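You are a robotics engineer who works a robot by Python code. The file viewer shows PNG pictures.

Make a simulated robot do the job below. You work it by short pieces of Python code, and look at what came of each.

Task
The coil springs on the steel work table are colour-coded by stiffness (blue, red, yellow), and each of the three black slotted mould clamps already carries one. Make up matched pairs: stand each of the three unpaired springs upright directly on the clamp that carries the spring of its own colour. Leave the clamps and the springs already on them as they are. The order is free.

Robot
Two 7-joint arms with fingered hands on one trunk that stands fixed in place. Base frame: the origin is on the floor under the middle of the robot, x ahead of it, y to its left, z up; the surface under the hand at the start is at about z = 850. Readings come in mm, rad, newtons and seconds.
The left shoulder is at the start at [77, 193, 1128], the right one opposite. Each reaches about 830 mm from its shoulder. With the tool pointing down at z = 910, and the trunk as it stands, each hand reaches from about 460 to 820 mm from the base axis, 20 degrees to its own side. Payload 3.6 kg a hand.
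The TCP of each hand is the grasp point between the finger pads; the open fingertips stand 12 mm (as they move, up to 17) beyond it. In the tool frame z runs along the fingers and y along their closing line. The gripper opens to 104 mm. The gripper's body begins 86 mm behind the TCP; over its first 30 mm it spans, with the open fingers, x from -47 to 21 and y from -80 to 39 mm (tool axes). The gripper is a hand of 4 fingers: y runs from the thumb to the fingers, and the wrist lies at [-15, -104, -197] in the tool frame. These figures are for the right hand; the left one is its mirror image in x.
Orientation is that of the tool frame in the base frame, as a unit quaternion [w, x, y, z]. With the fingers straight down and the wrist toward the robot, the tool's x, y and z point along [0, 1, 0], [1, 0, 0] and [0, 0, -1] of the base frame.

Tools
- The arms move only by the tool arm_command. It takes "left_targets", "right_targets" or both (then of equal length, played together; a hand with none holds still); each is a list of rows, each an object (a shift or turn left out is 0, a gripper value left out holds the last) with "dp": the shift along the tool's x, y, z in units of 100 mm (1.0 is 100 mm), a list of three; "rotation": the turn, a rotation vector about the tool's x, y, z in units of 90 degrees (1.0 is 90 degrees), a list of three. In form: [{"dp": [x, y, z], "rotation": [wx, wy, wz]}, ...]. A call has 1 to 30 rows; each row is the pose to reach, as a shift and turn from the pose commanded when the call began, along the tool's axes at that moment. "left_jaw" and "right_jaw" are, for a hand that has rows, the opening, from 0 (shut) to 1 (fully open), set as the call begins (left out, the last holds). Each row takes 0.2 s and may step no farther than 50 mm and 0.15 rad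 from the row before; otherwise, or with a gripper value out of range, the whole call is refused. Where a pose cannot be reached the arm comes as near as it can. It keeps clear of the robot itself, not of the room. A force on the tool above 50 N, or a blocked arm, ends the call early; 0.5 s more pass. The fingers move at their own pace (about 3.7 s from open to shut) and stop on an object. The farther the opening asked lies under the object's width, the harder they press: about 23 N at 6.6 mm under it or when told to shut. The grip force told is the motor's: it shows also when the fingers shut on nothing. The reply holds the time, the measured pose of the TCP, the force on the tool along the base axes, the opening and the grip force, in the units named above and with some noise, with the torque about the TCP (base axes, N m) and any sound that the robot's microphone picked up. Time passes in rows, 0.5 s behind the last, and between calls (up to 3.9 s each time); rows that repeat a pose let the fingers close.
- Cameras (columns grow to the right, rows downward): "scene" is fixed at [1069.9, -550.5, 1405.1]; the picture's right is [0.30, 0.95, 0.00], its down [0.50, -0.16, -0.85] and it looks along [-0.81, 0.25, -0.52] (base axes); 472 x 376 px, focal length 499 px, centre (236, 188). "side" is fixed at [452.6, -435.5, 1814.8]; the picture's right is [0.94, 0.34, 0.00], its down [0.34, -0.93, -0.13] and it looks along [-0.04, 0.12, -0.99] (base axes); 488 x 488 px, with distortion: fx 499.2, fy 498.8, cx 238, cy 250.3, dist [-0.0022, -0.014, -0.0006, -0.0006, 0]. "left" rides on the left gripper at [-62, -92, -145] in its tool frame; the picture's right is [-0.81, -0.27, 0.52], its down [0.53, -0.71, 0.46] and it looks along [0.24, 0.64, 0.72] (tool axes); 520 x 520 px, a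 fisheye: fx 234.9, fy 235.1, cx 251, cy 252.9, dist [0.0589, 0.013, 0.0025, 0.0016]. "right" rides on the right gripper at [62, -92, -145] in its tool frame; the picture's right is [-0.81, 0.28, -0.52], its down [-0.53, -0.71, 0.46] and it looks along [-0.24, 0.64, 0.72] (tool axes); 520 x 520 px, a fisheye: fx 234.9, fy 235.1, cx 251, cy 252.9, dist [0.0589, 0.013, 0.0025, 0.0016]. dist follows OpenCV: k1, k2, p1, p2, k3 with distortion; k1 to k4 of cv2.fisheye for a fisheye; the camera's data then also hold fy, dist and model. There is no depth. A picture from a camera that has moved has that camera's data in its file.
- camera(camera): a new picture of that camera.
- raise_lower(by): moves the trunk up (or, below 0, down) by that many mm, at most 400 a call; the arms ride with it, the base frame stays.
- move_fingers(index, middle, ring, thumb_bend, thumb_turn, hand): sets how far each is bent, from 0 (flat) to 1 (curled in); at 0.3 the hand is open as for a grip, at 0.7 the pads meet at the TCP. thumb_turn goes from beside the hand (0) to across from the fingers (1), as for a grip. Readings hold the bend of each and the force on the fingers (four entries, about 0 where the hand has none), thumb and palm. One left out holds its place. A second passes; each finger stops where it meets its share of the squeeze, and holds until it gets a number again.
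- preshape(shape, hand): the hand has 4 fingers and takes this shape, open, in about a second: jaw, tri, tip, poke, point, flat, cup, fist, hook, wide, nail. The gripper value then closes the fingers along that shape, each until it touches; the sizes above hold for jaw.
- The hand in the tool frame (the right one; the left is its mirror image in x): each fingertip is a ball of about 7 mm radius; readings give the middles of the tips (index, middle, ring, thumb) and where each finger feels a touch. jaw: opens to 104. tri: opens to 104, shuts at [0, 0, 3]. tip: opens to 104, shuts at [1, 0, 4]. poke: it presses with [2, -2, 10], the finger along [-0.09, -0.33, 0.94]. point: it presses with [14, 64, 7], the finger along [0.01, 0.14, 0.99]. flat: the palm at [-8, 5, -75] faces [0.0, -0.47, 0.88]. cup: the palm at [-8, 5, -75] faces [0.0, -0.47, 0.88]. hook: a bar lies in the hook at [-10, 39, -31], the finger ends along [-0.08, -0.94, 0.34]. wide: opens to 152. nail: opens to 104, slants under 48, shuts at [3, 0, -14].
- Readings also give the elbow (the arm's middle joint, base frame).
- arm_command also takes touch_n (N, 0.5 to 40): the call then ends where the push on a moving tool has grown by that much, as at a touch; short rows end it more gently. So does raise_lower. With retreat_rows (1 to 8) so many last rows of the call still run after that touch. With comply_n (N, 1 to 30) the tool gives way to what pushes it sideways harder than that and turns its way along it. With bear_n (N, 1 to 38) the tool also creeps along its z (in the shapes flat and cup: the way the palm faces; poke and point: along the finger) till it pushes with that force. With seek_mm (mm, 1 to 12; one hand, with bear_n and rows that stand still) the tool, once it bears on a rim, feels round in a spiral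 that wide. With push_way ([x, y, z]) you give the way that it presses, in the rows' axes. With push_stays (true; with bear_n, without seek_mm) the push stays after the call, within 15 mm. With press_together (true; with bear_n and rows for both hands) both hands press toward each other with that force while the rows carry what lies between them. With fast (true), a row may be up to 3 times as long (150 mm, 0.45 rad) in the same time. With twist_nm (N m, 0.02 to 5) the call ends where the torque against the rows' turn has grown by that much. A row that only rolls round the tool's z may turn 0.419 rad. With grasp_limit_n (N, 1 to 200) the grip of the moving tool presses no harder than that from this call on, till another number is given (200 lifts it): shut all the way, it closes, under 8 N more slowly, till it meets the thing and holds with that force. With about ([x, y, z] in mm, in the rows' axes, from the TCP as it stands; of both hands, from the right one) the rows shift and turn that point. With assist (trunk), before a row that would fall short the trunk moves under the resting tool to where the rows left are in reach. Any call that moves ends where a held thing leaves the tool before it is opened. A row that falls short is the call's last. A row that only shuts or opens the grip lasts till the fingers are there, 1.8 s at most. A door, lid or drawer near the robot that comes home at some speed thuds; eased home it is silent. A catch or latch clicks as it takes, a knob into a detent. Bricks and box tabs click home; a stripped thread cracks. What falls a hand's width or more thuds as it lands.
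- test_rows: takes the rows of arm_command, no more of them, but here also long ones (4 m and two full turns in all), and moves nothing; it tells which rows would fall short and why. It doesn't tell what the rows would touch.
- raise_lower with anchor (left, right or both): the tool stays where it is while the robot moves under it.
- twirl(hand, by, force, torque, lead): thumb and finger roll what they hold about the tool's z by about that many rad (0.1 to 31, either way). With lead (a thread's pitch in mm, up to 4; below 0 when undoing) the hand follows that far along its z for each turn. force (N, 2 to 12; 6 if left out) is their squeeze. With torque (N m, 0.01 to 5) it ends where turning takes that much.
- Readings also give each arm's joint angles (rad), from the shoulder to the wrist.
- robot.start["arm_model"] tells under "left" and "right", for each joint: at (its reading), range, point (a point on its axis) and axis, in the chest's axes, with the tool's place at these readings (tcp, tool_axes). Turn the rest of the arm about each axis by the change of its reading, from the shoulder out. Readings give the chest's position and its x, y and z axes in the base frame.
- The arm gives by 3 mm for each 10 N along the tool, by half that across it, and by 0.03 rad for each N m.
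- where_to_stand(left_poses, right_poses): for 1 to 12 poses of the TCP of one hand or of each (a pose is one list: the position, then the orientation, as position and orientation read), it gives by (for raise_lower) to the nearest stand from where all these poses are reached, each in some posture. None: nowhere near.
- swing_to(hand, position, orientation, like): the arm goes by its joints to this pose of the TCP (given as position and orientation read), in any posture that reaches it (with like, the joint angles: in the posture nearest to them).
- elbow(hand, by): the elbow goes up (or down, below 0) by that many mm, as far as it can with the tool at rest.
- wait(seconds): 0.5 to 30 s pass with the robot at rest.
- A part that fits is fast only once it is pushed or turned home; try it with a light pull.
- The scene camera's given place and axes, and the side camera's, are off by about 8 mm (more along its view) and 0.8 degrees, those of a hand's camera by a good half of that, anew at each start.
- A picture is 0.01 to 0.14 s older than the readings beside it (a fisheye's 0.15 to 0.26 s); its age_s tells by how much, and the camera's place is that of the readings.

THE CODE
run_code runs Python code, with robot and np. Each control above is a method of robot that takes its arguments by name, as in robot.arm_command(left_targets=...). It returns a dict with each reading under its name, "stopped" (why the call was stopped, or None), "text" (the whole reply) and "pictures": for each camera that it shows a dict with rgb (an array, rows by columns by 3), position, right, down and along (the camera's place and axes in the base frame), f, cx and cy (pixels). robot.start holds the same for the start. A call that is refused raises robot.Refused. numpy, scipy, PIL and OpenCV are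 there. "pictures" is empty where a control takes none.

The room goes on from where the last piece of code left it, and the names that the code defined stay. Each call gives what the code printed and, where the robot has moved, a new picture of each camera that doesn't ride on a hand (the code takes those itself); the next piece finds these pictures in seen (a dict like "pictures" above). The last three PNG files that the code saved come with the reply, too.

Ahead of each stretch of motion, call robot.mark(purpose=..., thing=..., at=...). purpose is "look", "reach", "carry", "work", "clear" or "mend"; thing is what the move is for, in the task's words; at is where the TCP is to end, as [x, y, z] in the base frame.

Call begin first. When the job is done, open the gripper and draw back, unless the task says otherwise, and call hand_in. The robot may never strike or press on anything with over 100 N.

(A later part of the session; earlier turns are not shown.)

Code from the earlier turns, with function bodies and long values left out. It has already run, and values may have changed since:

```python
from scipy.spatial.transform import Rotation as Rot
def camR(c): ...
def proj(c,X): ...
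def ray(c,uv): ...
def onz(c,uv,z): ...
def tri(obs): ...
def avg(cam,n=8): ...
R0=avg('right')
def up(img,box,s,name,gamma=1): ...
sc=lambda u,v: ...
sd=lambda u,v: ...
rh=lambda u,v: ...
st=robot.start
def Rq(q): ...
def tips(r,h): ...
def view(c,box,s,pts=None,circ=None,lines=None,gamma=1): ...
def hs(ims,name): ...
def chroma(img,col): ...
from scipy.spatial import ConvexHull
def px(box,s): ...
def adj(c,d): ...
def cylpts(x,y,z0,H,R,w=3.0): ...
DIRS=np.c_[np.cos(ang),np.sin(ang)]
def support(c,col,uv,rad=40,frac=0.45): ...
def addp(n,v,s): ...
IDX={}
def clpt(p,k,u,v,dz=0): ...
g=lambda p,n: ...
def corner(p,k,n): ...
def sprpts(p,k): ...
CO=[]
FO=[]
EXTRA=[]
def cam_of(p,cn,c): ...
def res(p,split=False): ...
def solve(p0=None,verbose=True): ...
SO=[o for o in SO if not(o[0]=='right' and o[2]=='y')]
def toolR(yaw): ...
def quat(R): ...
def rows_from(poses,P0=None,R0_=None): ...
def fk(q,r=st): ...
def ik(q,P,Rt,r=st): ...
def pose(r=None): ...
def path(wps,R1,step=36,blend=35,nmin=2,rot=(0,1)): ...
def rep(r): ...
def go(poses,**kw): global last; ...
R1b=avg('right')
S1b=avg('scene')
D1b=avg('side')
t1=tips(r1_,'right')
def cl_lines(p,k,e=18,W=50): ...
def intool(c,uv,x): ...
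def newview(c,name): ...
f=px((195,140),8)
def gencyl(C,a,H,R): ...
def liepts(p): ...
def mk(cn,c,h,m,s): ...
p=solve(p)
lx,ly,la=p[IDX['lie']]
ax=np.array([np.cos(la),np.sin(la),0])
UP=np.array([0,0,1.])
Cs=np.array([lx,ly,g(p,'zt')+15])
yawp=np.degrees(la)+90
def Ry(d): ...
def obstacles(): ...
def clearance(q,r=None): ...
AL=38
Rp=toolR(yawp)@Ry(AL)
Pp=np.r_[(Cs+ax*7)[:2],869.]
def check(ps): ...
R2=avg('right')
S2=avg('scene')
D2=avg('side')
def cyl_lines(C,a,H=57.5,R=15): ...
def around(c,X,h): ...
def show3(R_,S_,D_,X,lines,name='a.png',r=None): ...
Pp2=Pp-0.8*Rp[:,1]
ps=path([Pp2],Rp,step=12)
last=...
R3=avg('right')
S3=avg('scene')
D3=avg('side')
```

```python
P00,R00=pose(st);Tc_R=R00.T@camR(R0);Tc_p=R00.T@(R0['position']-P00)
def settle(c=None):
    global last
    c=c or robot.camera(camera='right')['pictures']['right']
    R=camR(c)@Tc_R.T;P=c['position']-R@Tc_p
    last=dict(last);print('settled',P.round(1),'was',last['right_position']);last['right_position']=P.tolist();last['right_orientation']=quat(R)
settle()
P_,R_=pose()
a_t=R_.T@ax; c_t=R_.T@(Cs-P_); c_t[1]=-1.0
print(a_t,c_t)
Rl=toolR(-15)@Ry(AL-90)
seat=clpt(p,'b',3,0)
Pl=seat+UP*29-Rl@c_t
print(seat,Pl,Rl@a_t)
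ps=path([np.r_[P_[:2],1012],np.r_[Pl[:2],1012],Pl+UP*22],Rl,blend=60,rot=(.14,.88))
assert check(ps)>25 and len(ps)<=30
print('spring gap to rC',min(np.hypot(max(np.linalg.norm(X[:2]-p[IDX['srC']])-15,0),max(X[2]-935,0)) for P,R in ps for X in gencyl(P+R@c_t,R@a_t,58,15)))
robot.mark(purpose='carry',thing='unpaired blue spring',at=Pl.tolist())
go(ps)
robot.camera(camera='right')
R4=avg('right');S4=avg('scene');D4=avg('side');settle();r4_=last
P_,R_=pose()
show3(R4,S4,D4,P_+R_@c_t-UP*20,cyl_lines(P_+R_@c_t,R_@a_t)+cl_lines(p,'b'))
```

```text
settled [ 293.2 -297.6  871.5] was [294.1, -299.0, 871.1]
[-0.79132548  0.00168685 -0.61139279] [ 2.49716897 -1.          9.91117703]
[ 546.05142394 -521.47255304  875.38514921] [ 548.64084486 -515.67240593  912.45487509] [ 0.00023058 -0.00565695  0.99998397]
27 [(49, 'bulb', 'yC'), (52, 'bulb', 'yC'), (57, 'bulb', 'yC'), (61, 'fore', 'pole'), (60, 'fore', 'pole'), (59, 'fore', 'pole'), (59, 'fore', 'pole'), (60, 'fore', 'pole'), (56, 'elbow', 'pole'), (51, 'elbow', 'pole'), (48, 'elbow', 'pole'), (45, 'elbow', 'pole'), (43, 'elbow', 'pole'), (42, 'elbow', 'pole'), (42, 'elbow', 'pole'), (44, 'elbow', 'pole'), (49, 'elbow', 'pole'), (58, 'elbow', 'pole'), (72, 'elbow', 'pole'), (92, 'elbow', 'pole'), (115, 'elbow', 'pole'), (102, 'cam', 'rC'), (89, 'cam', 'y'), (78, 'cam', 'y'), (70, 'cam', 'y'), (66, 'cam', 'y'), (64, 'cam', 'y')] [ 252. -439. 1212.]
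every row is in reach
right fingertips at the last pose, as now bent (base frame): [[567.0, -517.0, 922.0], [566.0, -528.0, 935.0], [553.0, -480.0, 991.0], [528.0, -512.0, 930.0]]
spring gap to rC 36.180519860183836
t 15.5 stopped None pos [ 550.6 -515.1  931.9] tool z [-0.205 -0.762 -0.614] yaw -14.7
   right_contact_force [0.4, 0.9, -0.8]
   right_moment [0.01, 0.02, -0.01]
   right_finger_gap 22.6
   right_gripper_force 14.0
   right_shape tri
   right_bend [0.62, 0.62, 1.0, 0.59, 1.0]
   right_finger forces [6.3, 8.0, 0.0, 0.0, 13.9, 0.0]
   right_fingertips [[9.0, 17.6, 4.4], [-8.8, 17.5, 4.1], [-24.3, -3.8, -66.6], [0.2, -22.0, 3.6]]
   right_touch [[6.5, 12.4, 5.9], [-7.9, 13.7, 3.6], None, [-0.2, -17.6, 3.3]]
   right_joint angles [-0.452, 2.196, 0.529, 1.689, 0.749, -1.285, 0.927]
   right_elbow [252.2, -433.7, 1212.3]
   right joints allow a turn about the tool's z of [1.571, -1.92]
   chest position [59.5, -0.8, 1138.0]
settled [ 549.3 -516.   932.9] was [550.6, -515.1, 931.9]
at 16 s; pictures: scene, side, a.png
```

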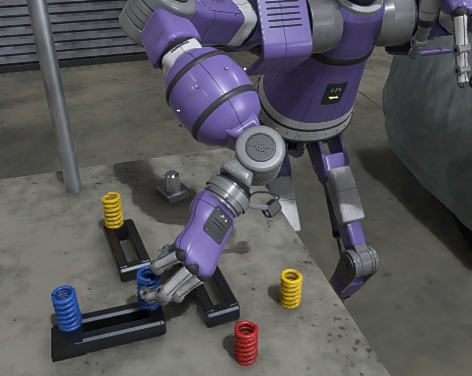

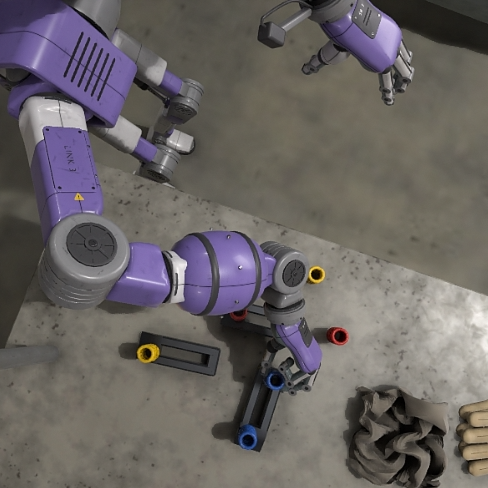

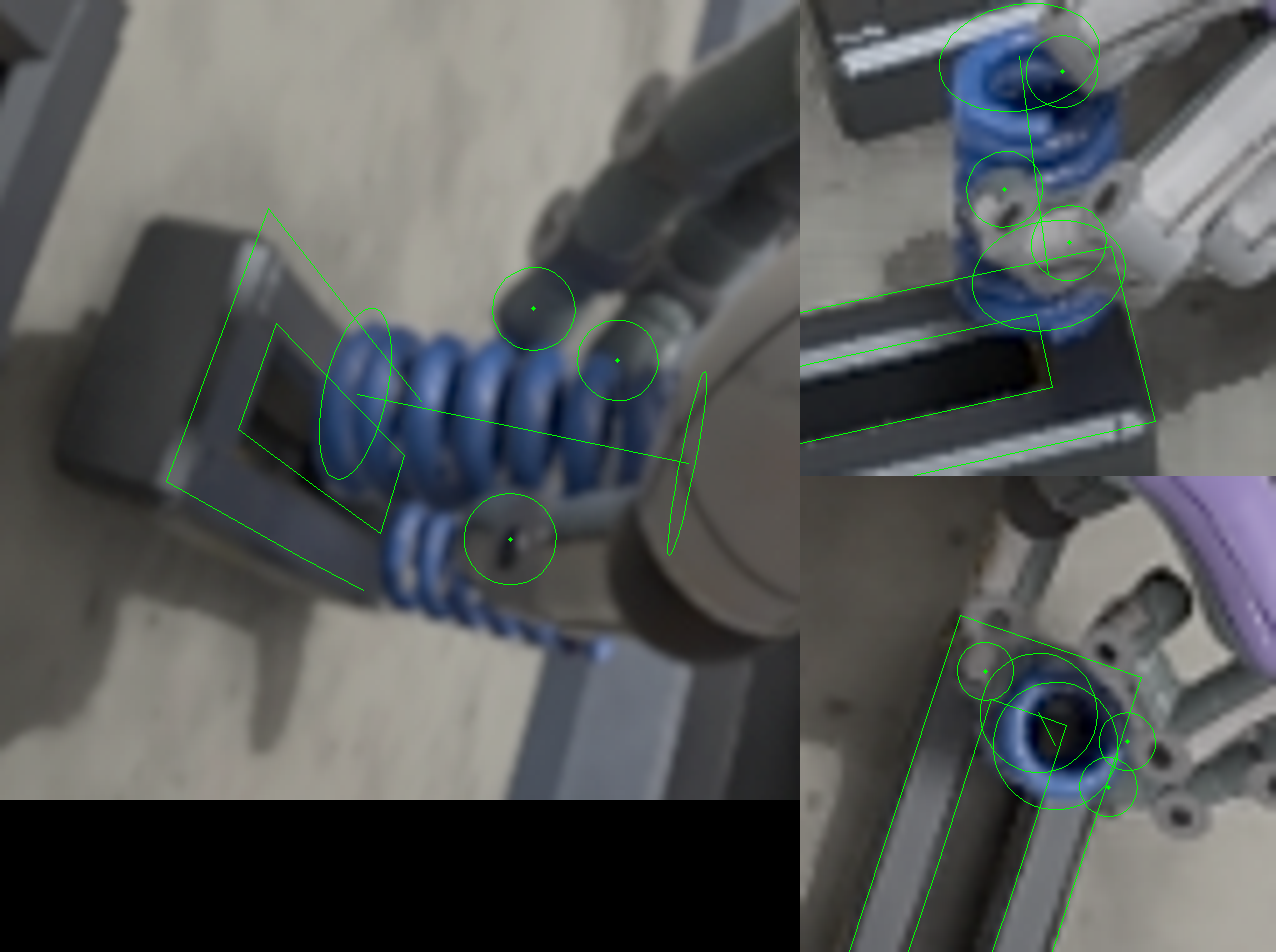

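```python
Rc=cam_of(p,'right',R4);Sc=cam_of(p,'scene',S4);Dc=cam_of(p,'side',D4);X=P_+R_@c_t
bR=(140,255,290,375);bS=around(Sc,X,30);bD=around(Dc,X,20);print(bS,bD)
hs([view(Rc,bR,9,gamma=.55)],'a.png')
hs([view(Sc,bS,14,gamma=.6),view(Dc,bD,16,gamma=.5)],'b.png')
L4=avg('left');up(L4['rgb'],(400,130,520,290),6,'c.png',.7)
```

```text
(np.int64(118), np.int64(255), np.int64(178), np.int64(315)) (np.int64(253), np.int64(360), np.int64(293), np.int64(400))
at 16 s; pictures: a.png, b.png, c.png
```

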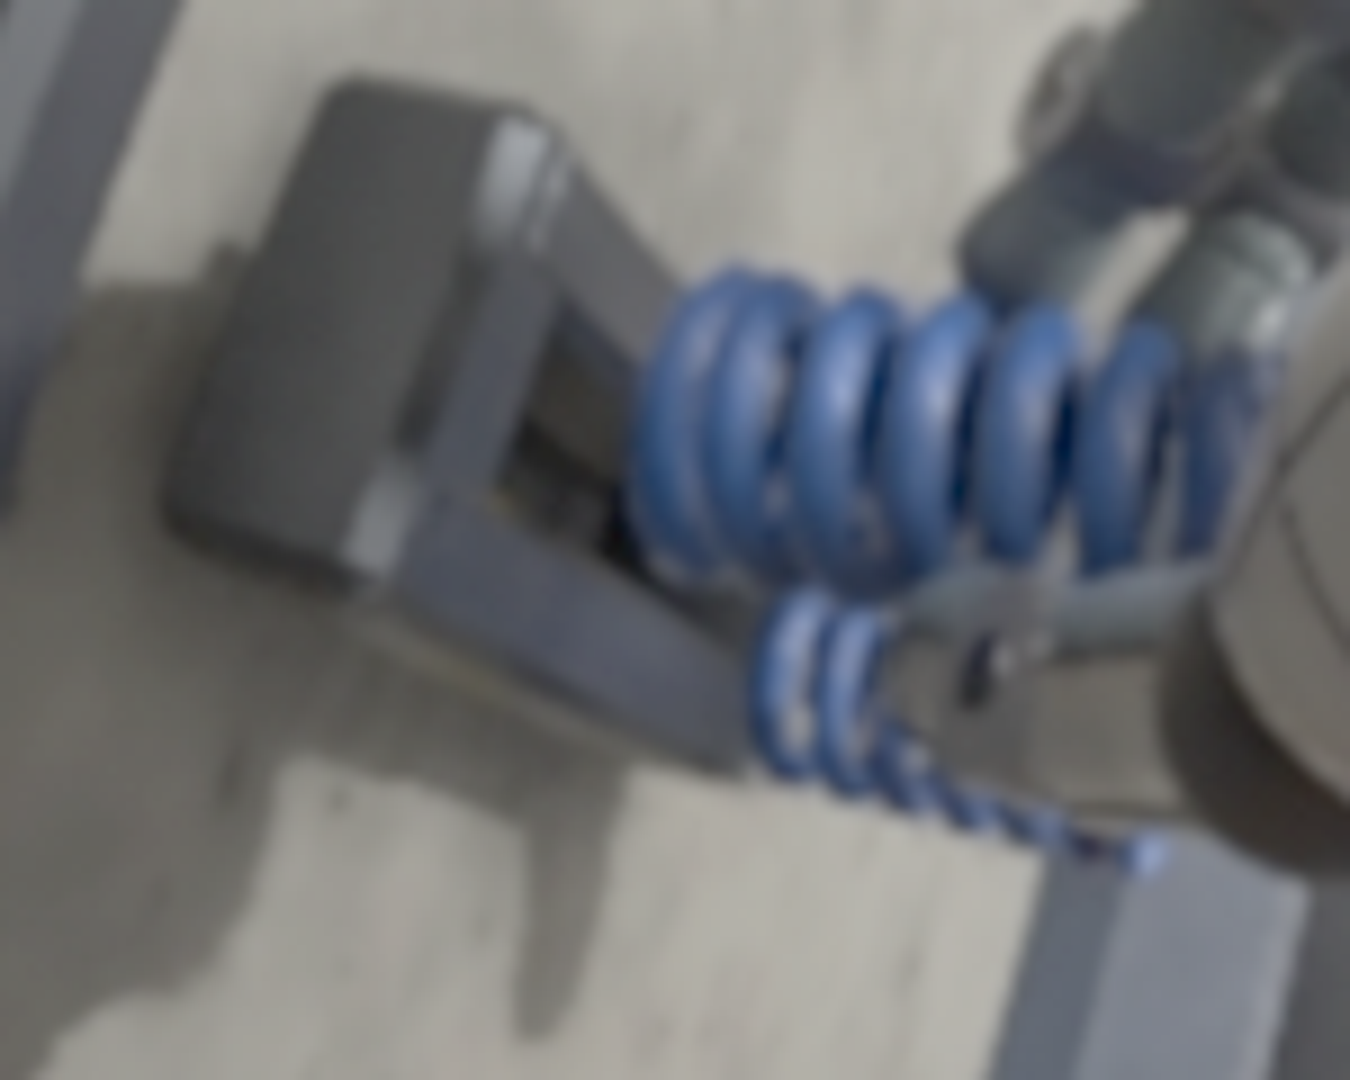

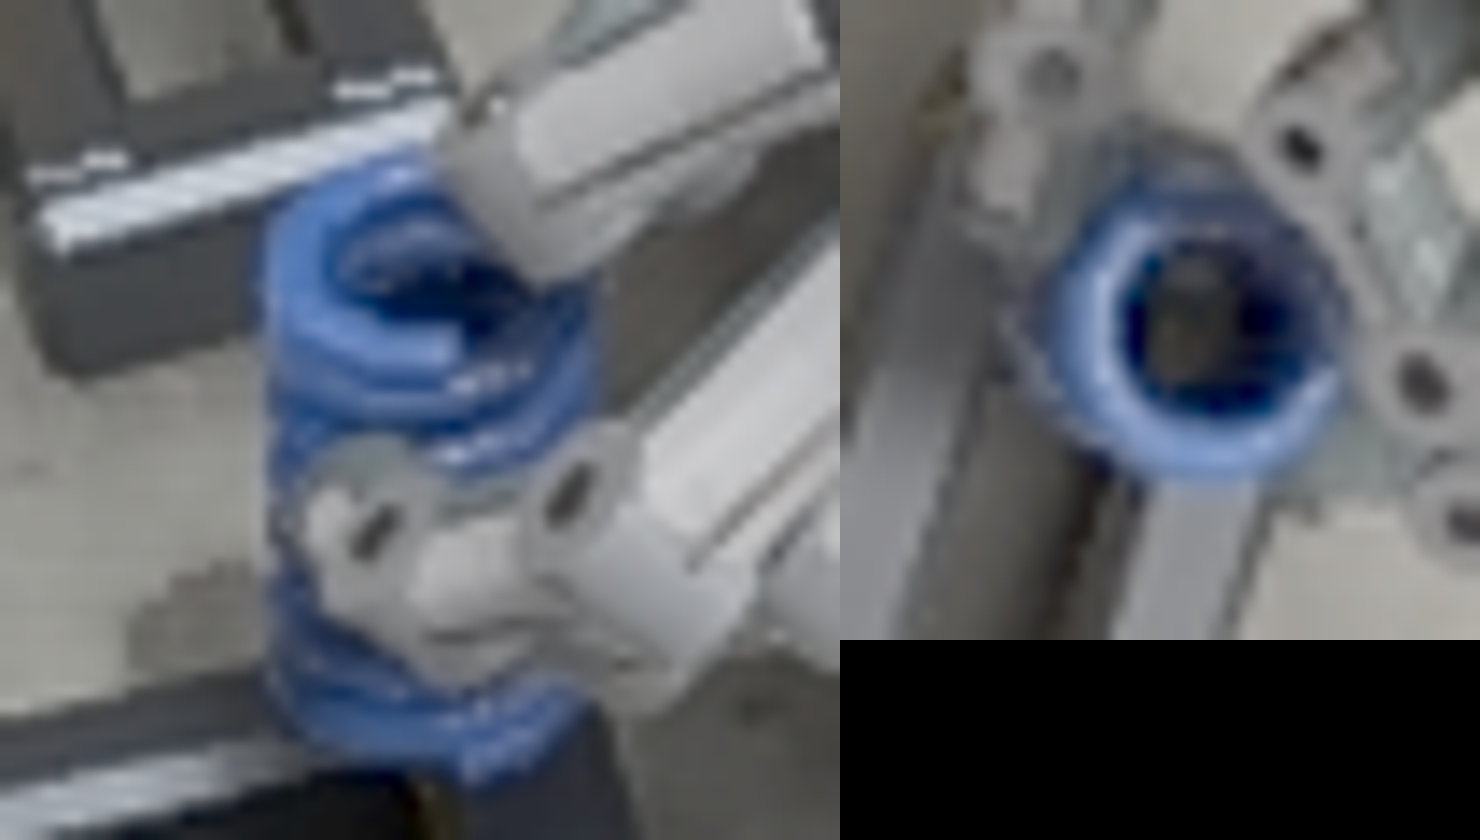

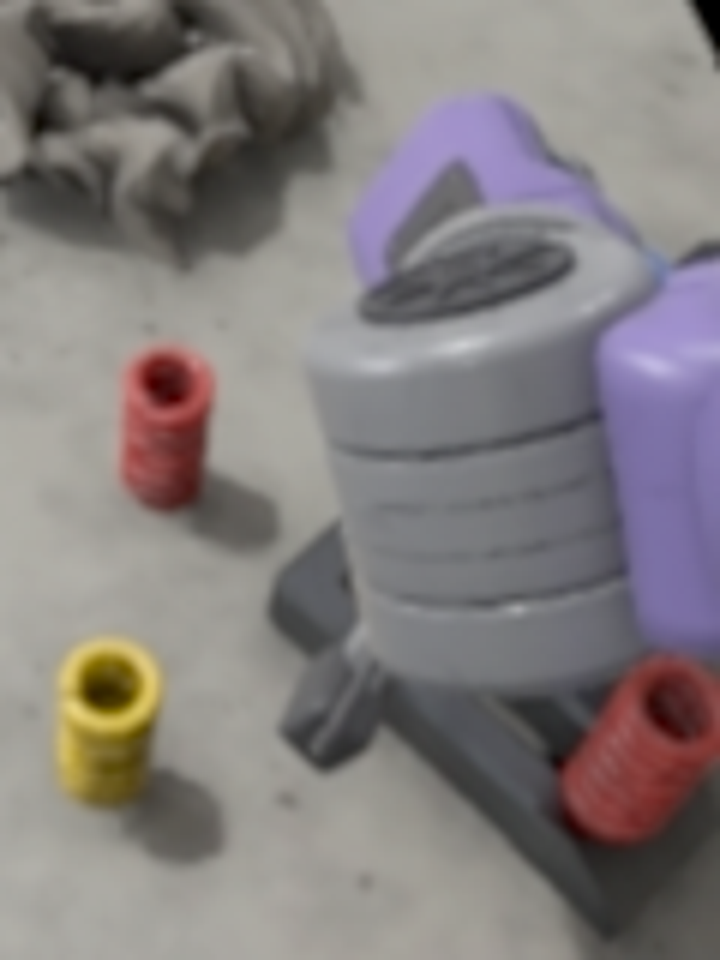

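```python
newview(R4,'v4')
f=px(bR,9)
CO.append(('right',R4,'b','hr',f(565,292),.7));CO.append(('right',R4,'b','hl',f(483,497),.7))
def hulldist(c,X,U):
    h=ConvexHull(proj(c,X)); return (np.array(U)@h.equations[:,:2].T+h.equations[:,2]).max(1)
UR=[f(*u) for u in [(735,262),(790,275),(865,285),(955,295),(1040,305),(1148,320),(625,470),(645,375),(680,305),(635,530),(690,585),(790,592),(880,600)]]
f=px(bS,14);US=[f(*u) for u in [(257,270),(265,400),(266,520),(266,650),(603,340),(600,400),(310,735),(400,772),(480,785),(560,745),(340,165),(400,148)]]
f=px(bD,16);UD=[f(u-840,v) for u,v in [(1050,340),(1200,482),(1352,340),(1200,183),(1100,440),(1310,440)]]
addp('held',np.r_[X,0,0,58,15],[20,20,20,.5,.5,2,1])
def heldpts(p):
    h=p[IDX['held']];return gencyl(h[:3],[h[3],h[4],1],h[5],h[6])
for cn,c,U,s in [('right',R4,UR,.8),('scene',S4,US,.5),('side',D4,UD,.6)]:
    EXTRA.append((lambda cn,c,U,s:lambda p:hulldist(cam_of(p,cn,c),heldpts(p),U)/s)(cn,c,U,s))
p=solve(p);h=p[IDX['held']];print(h,np.degrees(h[3:5]));print([e(p).round(1) for e in EXTRA[-3:]])
Rc=cam_of(p,'right',R4);Sc=cam_of(p,'scene',S4);Dc=cam_of(p,'side',D4)
Ls=cyl_lines(h[:3],[h[3],h[4],1],h[5]-6,h[6])
bot=[l-[0,0,g(p,'hc')] for l in cl_lines(p,'b',17,48)[1:]]
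hs([view(Rc,bR,9,lines=Ls+cl_lines(p,'b',17,48)+bot,gamma=.55)],'a.png')
hs([view(Sc,bS,14,lines=Ls,gamma=.6),view(Dc,bD,16,lines=Ls,gamma=.5)],'b.png')
```

```text
scene [-6.1  0.5 13.9 -0.8 -0.4 -0.3] +- [2.7 2.  2.4 0.1 0.2 0.2]
side [ 3.2 -1.7  3.1 -0.1 -0.2  0.7] +- [3.5 3.6 2.3 0.2 0.2 0.2]
right [-3.6 -6.9 -5.3 -0.1 -0.7 -0.3] +- [1.  0.9 1.1 0.1 0.2 0.2]
left [ 2.6 -1.6 -2.6  0.2  0.4  0.2] +- [1.7 1.8 2.6 0.3 0.3 0.2]
zt [851.2] +- [1.]
H [56.8] +- [0.5]
R [14.6] +- [0.1]
hc [25.3] +- [0.7]
w [21.1] +- [0.5]
Ls [91.3] +- [0.6]
sb [ 334.1 -342.9] +- [0.9 0.8]
sy [ 562.5 -318.9] +- [1.  0.9]
sr [ 637.7 -412.3] +- [1.1 1.1]
sbC [ 536.6 -630.5] +- [1.2 1.3]
syC [ 322.5 -551.9] +- [1.  0.9]
srC [ 449.8 -429.3] +- [0.9 0.8]
cr [ 555.884 -425.66     0.094] +- [1.  1.1 0. ]
cy [ 426.556 -532.481    0.141] +- [1. 1. 0.]
cb [ 544.23  -524.35     1.574] +- [1.  1.1 0. ]
dzC [2.3] +- [0.6]
lie [ 286.6 -292.3   -0.6] +- [0.8 0.7 0. ]
held [ 546.9 -521.6  923.4    0.     0.1   57.9   15.4] +- [1.  1.1 0.9 0.  0.  1.  0.2]
[ 546.85548146 -521.59280582  923.42462159    0.0226459     0.08382592   57.89261315   15.4231506 ] [1.29751456 4.80287149]
[array([ 0.1, -0.9, -0.7, -0.3,  0. ,  0.1,  0.6, -0.5, -0.9,  0.6,  1.1, -0.7, -2.1]), array([ 1.2,  0.5,  0.8,  1.2,  1. ,  0.7, -0.6, -1.5,  1.1,  1.6,  0.1, -0.2]), array([-3.1, -0.5, -0.1, -0.7, -0.2, -0.3])]
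at 16 s; pictures: a.png, b.png
```

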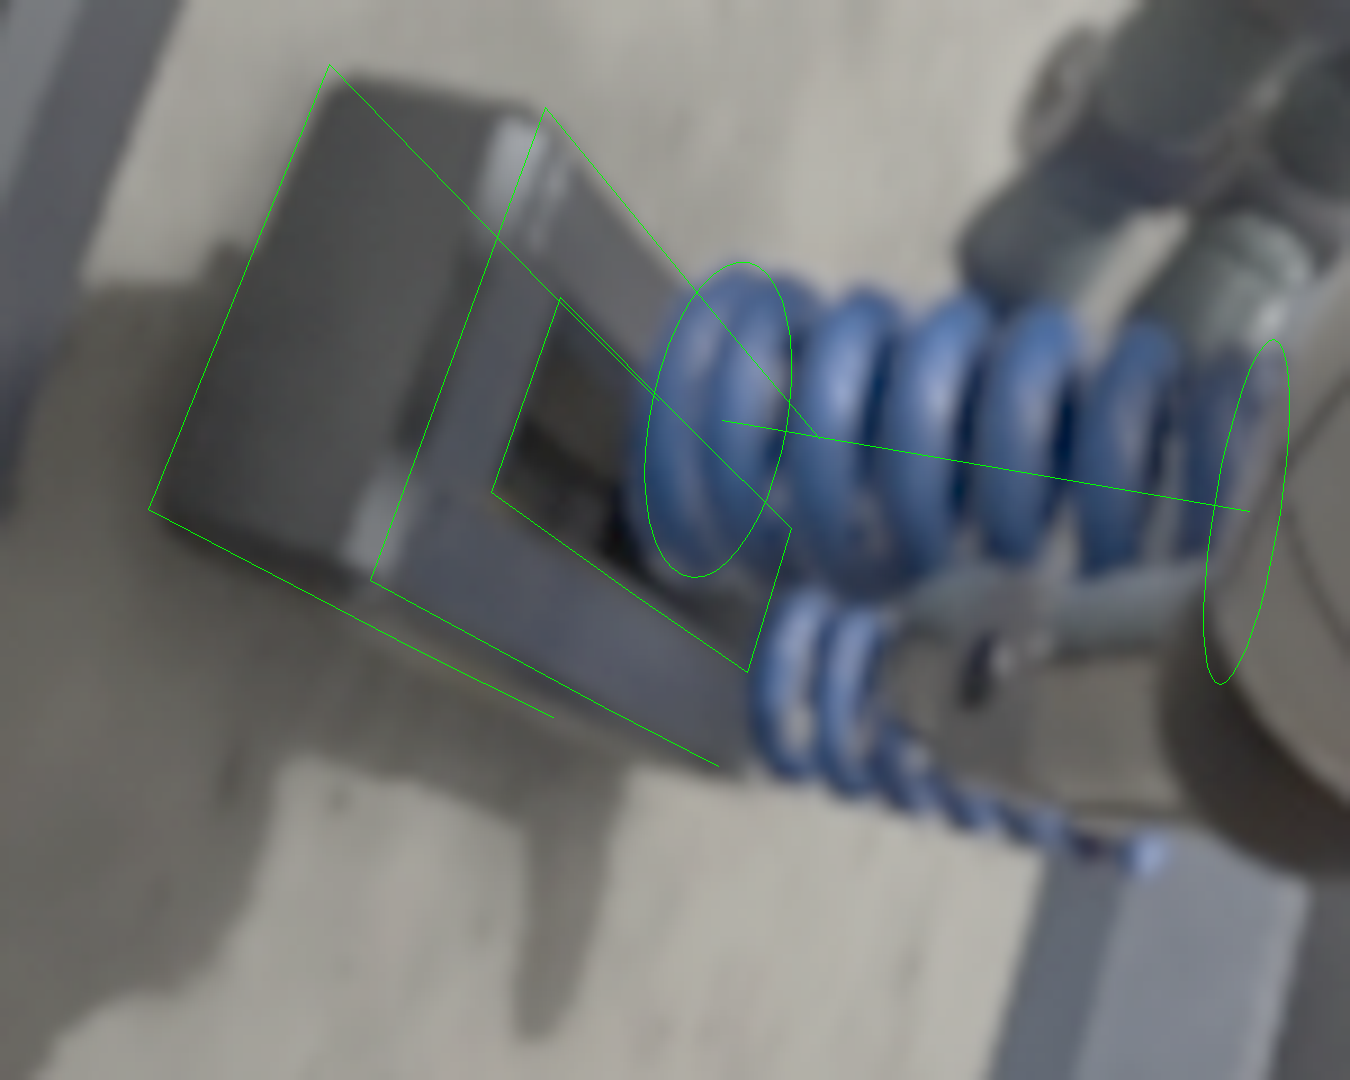

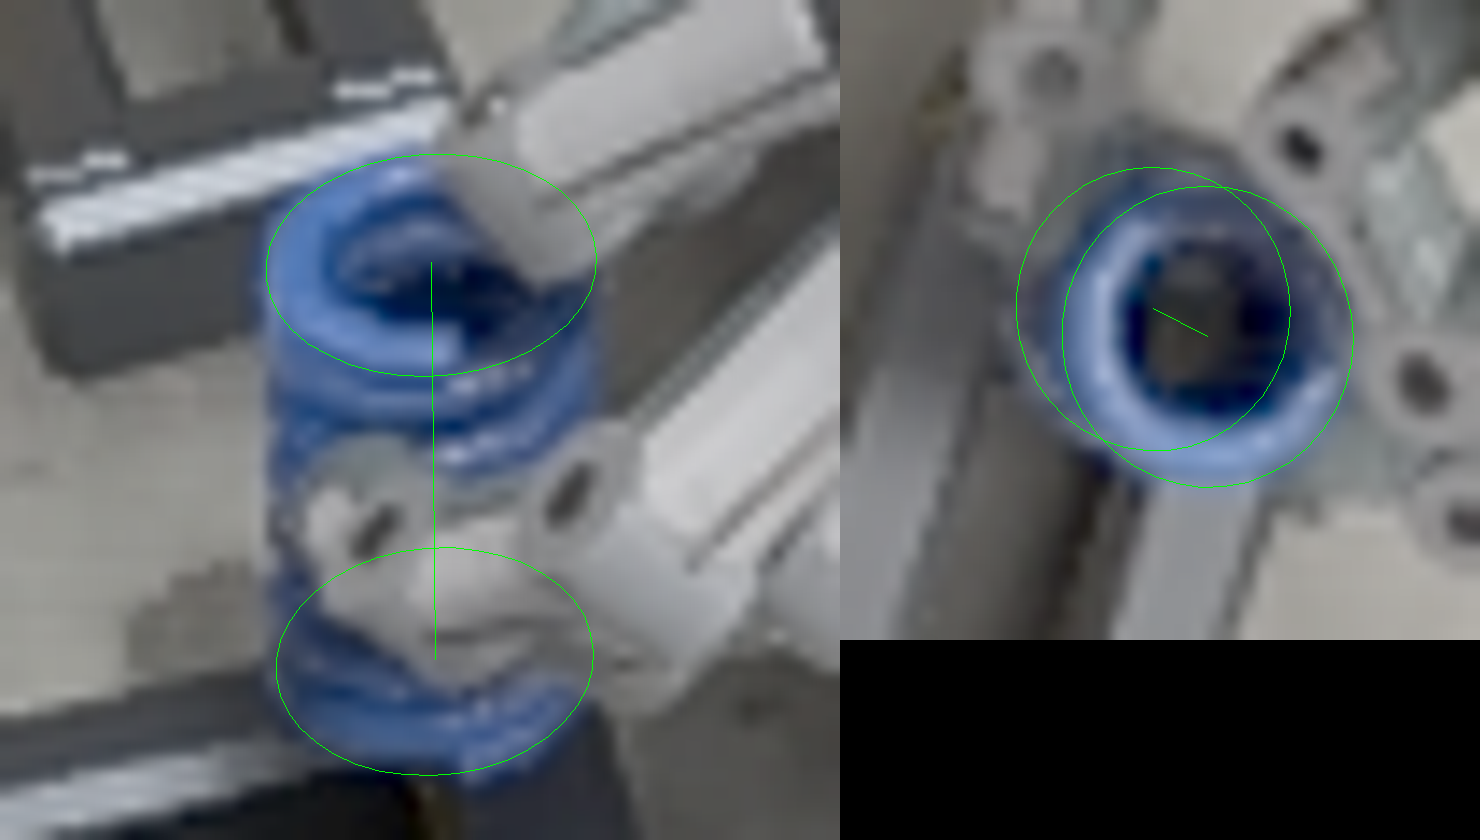

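```python
P_,R_=pose()
a=np.array([h[3],h[4],1]);a/=np.linalg.norm(a)
a_t=R_.T@a;c_t=R_.T@(h[:3]-P_)
w=np.cross(a,UP);Rl=Rot.from_rotvec(w/np.linalg.norm(w)*np.arccos(a[2])).as_matrix()@R_
seat=clpt(p,'b',2.5,0);Pl=seat+UP*29-Rl@c_t
print(Pl)
ps=path([Pl+UP*6],Rl,step=5,nmin=4)+[(Pl+UP*d,Rl) for d in np.arange(4.5,-4.1,-1.2)]
assert check(ps)>20
robot.mark(purpose='carry',thing='unpaired blue spring',at=Pl.tolist())
go(ps,touch_n=3)
robot.camera(camera='right')
R5=avg('right');S5=avg('scene');D5=avg('side');settle();r5_=last
P_,R_=pose()
Ls=cyl_lines(seat+UP*29,UP,52,15.4)
Rc=cam_of(p,'right',R5);Sc=cam_of(p,'scene',S5);Dc=cam_of(p,'side',D5);X=seat+UP*29
hs([view(Rc,bR,9,lines=Ls+cl_lines(p,'b',17,48),gamma=.55)],'a.png')
hs([view(Sc,around(Sc,X,30),14,lines=Ls,gamma=.6),view(Dc,around(Dc,X,20),16,lines=Ls,gamma=.5)],'b.png')
```

```text
[ 546.47766782 -517.09403176  915.41765412]
12 [(64, 'cam', 'y'), (62, 'flange', 'rC'), (60, 'flange', 'rC'), (59, 'flange', 'rC'), (57, 'flange', 'rC'), (56, 'flange', 'rC'), (55, 'flange', 'rC'), (54, 'flange', 'rC'), (53, 'flange', 'rC'), (52, 'flange', 'rC'), (51, 'flange', 'rC'), (51, 'flange', 'rC')] [ 245. -446. 1204.]
every row is in reach
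right fingertips at the last pose, as now bent (base frame): [[563.0, -517.0, 901.0], [562.0, -529.0, 913.0], [551.0, -485.0, 974.0], [525.0, -513.0, 908.0]]
t 17.9 stopped stopped in row 10 (right hand): the force on the tool changed by as much as was asked; the commanded pose now lies on the row's line, as far along as the tool got pos [ 547.7 -514.8  917.3] tool z [-0.187 -0.706 -0.683] yaw -14.7
   right_contact_force [-0.5, -0.4, 0.1]
   right_moment [0.02, 0.0, 0.03]
   right_finger_gap 22.9
   right_gripper_force 13.8
   right_shape tri
   right_bend [0.63, 0.62, 1.0, 0.59, 1.0]
   right_finger forces [6.6, 6.9, 0.0, 0.0, 13.6, 0.0]
   right_fingertips [[9.3, 16.3, 3.6], [-8.1, 18.4, 3.9], [-24.3, -3.8, -66.6], [0.2, -22.0, 3.6]]
   right_touch [[7.9, 12.7, 4.8], [-7.0, 14.2, 2.9], None, [0.4, -17.4, 3.5]]
   right_joint angles [-0.457, 2.147, 0.539, 1.693, 0.756, -1.22, 0.946]
   right_elbow [243.9, -448.2, 1205.6]
   right joints allow a turn about the tool's z of [1.571, -1.92]
   chest position [59.3, -0.6, 1138.0]
settled [ 547.2 -516.1  915.5] was [547.7, -514.8, 917.3]
at 18 s; pictures: scene, side, a.png, b.png
```

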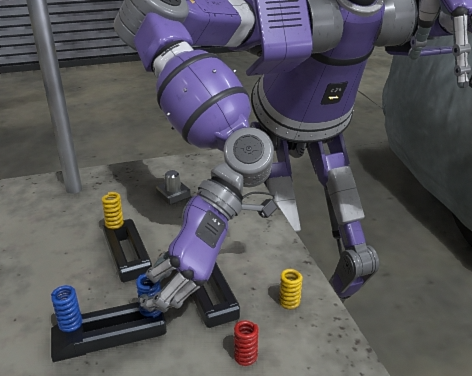

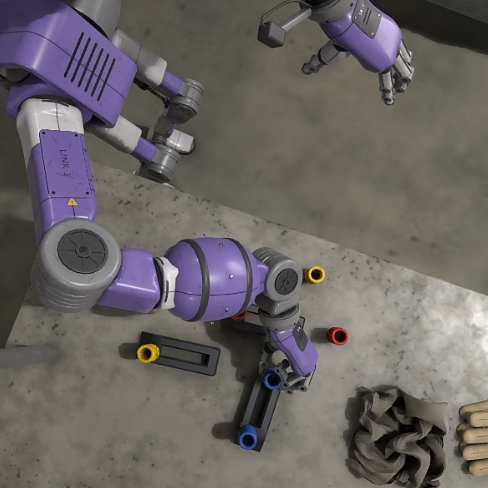

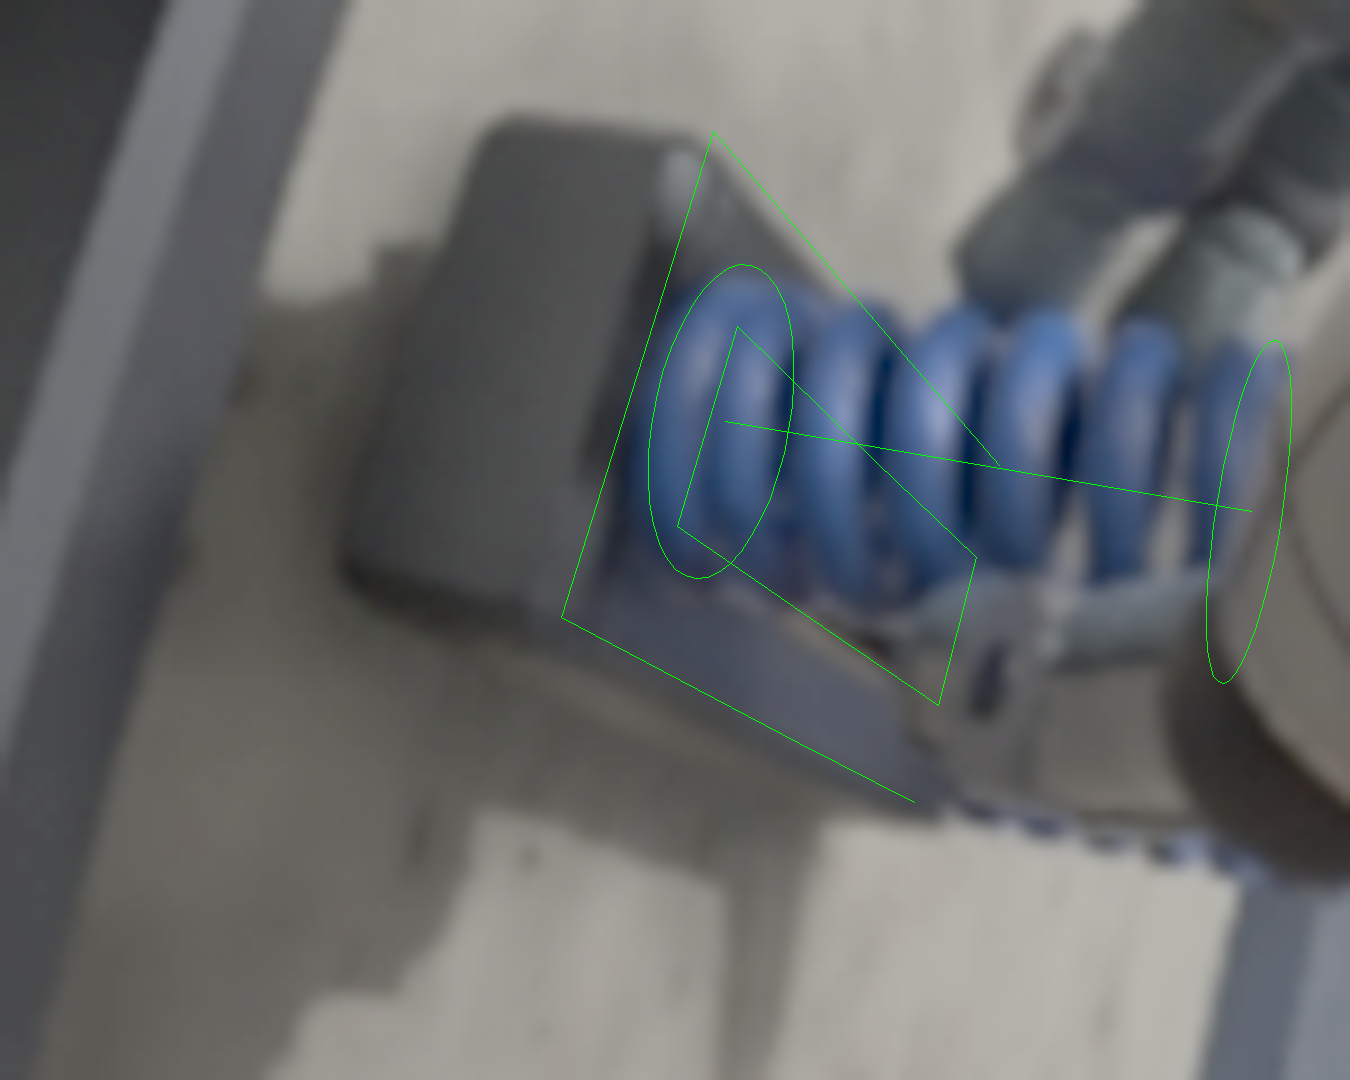

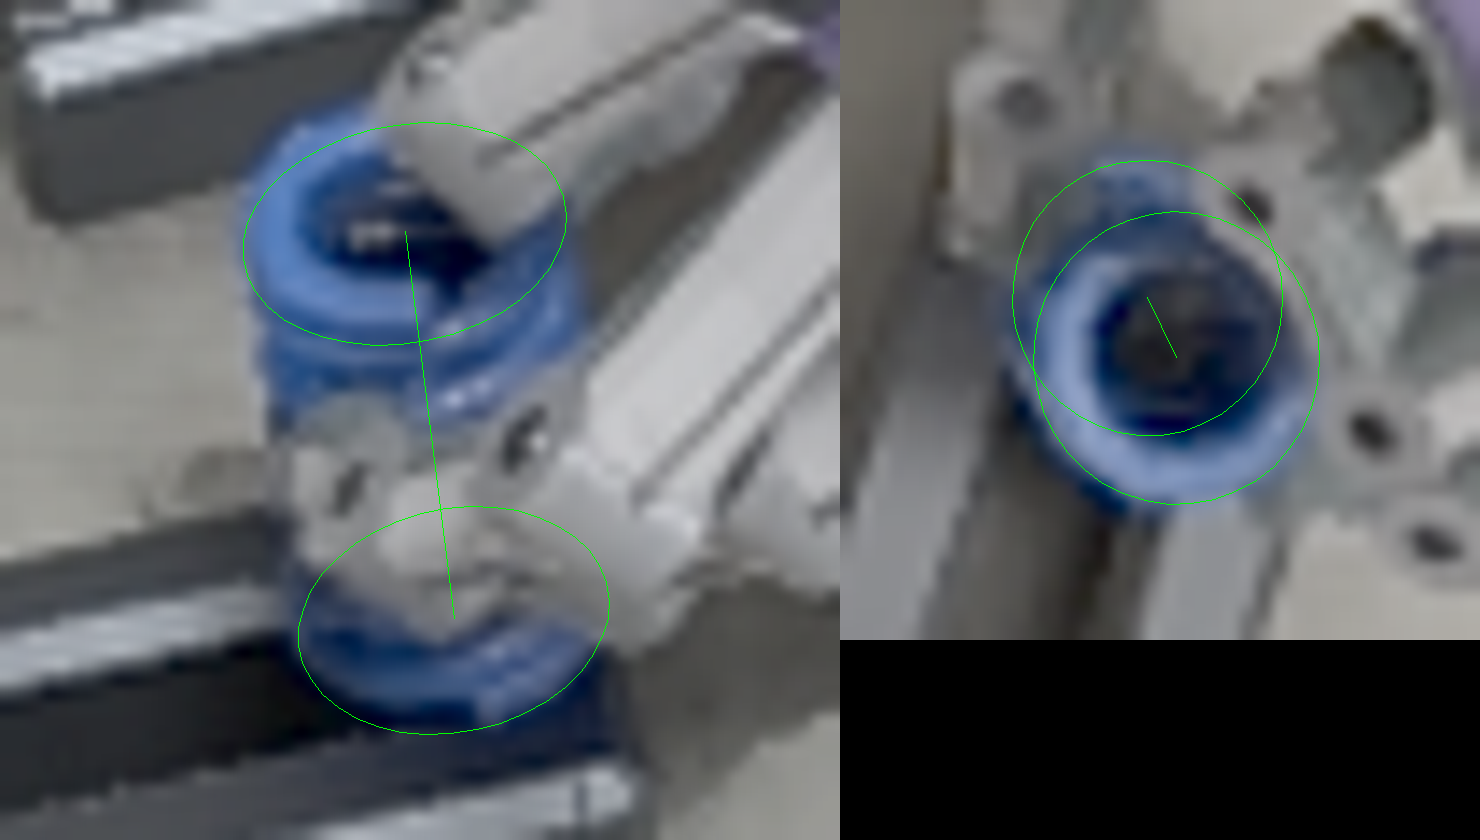

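```python
robot.mark(purpose='clear',thing='blue spring on its clamp',at=(P_+UP*60).tolist())
last=robot.arm_command(right_targets=[{}]*4,right_jaw=0.56);rep(last);settle()
R6=robot.camera(camera='right')['pictures']['right'];S6=robot.camera(camera='scene')['pictures']['scene'];D6=robot.camera(camera='side')['pictures']['side']
show3(R6,S6,D6,X,Ls,'b.png')
assert last['right_finger_gap']>50
P_,R_=pose()
sr=p[IDX['sr']];Rg=toolR(-10)
ps=path([P_+[0,8,80],[sr[0],sr[1],995],[sr[0],sr[1],940]],Rg,blend=40,rot=(.2,.85))
assert check(ps)>25
robot.mark(purpose='reach',thing='unpaired red spring',at=[sr[0],sr[1],893])
go(ps)
robot.camera(camera='right')
R7=avg('right');S7=avg('scene');D7=avg('side');settle();r7_=last
X=np.r_[sr,880]
show3(R7,S7,D7,X,cyl_lines(X,UP,52,15.4)+cl_lines(p,'r',17,48))
```

```text
t 20.1 stopped None pos [ 547.7 -514.8  917.3] tool z [-0.187 -0.706 -0.683] yaw -14.7
   right_contact_force [0.3, -0.1, 0.3]
   right_mean force [-0.08, -0.07, 0.2]
   right_moment [-0.01, 0.02, 0.05]
   right_finger_gap 57.9
   right_gripper_force 0.1
   right_shape tri
   right_bend [0.48, 0.48, 0.95, 0.47, 1.0]
   right_finger forces [0.0, 0.0, 0.0, 0.1, 0.1, 0.0]
   right_fingertips [[8.4, 36.1, 4.5], [-8.8, 36.4, 4.4], [-24.8, -7.7, -55.8], [-0.3, -38.3, 2.8]]
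   right_joint angles [-0.456, 2.147, 0.539, 1.695, 0.756, -1.222, 0.946]
   right_elbow [243.9, -448.2, 1205.6]
   right joints allow a turn about the tool's z of [1.571, -1.92]
   chest position [59.4, -0.7, 1138.0]
settled [ 547.2 -516.1  915.6] was [547.7, -514.8, 917.3]
13 [(58, 'flange', 'rC'), (67, 'flange', 'rC'), (84, 'flange', 'rC'), (110, 'flange', 'rC'), (106, 'elbow', 'pole'), (110, 'elbow', 'pole'), (115, 'elbow', 'pole'), (121, 'elbow', 'pole'), (128, 'elbow', 'pole'), (125, 'palm', 'r'), (106, 'palm', 'r'), (95, 'palm', 'r'), (91, 'palm', 'r')] [ 251. -445. 1196.]
every row is in reach
right fingertips at the last pose, as now bent (base frame): [[675.0, -410.0, 937.0], [671.0, -428.0, 937.0], [626.0, -436.0, 997.0], [600.0, -406.0, 938.0]]
t 23.1 stopped None pos [ 636.8 -412.3  939.4] tool z [ 0.005 -0.003 -1.   ] yaw -10.1
   right_contact_force [-0.2, 0.7, 0.0]
   right_moment [0.0, -0.01, -0.02]
   right_finger_gap 57.9
   right_gripper_force 0.1
   right_shape tri
   right_bend [0.48, 0.48, 0.95, 0.47, 1.0]
   right_finger forces [0.0, 0.1, 0.0, 0.0, 0.0, 0.0]
   right_fingertips [[8.4, 36.1, 4.5], [-8.8, 36.4, 4.4], [-24.8, -7.7, -55.8], [-0.3, -38.3, 2.8]]
   right_joint angles [-0.539, 2.138, 0.827, 1.368, 1.534, -0.745, 0.597]
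   right_elbow [249.4, -446.3, 1195.8]
   right joints allow a turn about the tool's z of [1.396, -1.047]
   chest position [59.4, -0.7, 1138.0]
settled [ 637.4 -412.2  939.9] was [636.8, -412.3, 939.4]
at 23 s; pictures: scene, side, b.png, a.png
```

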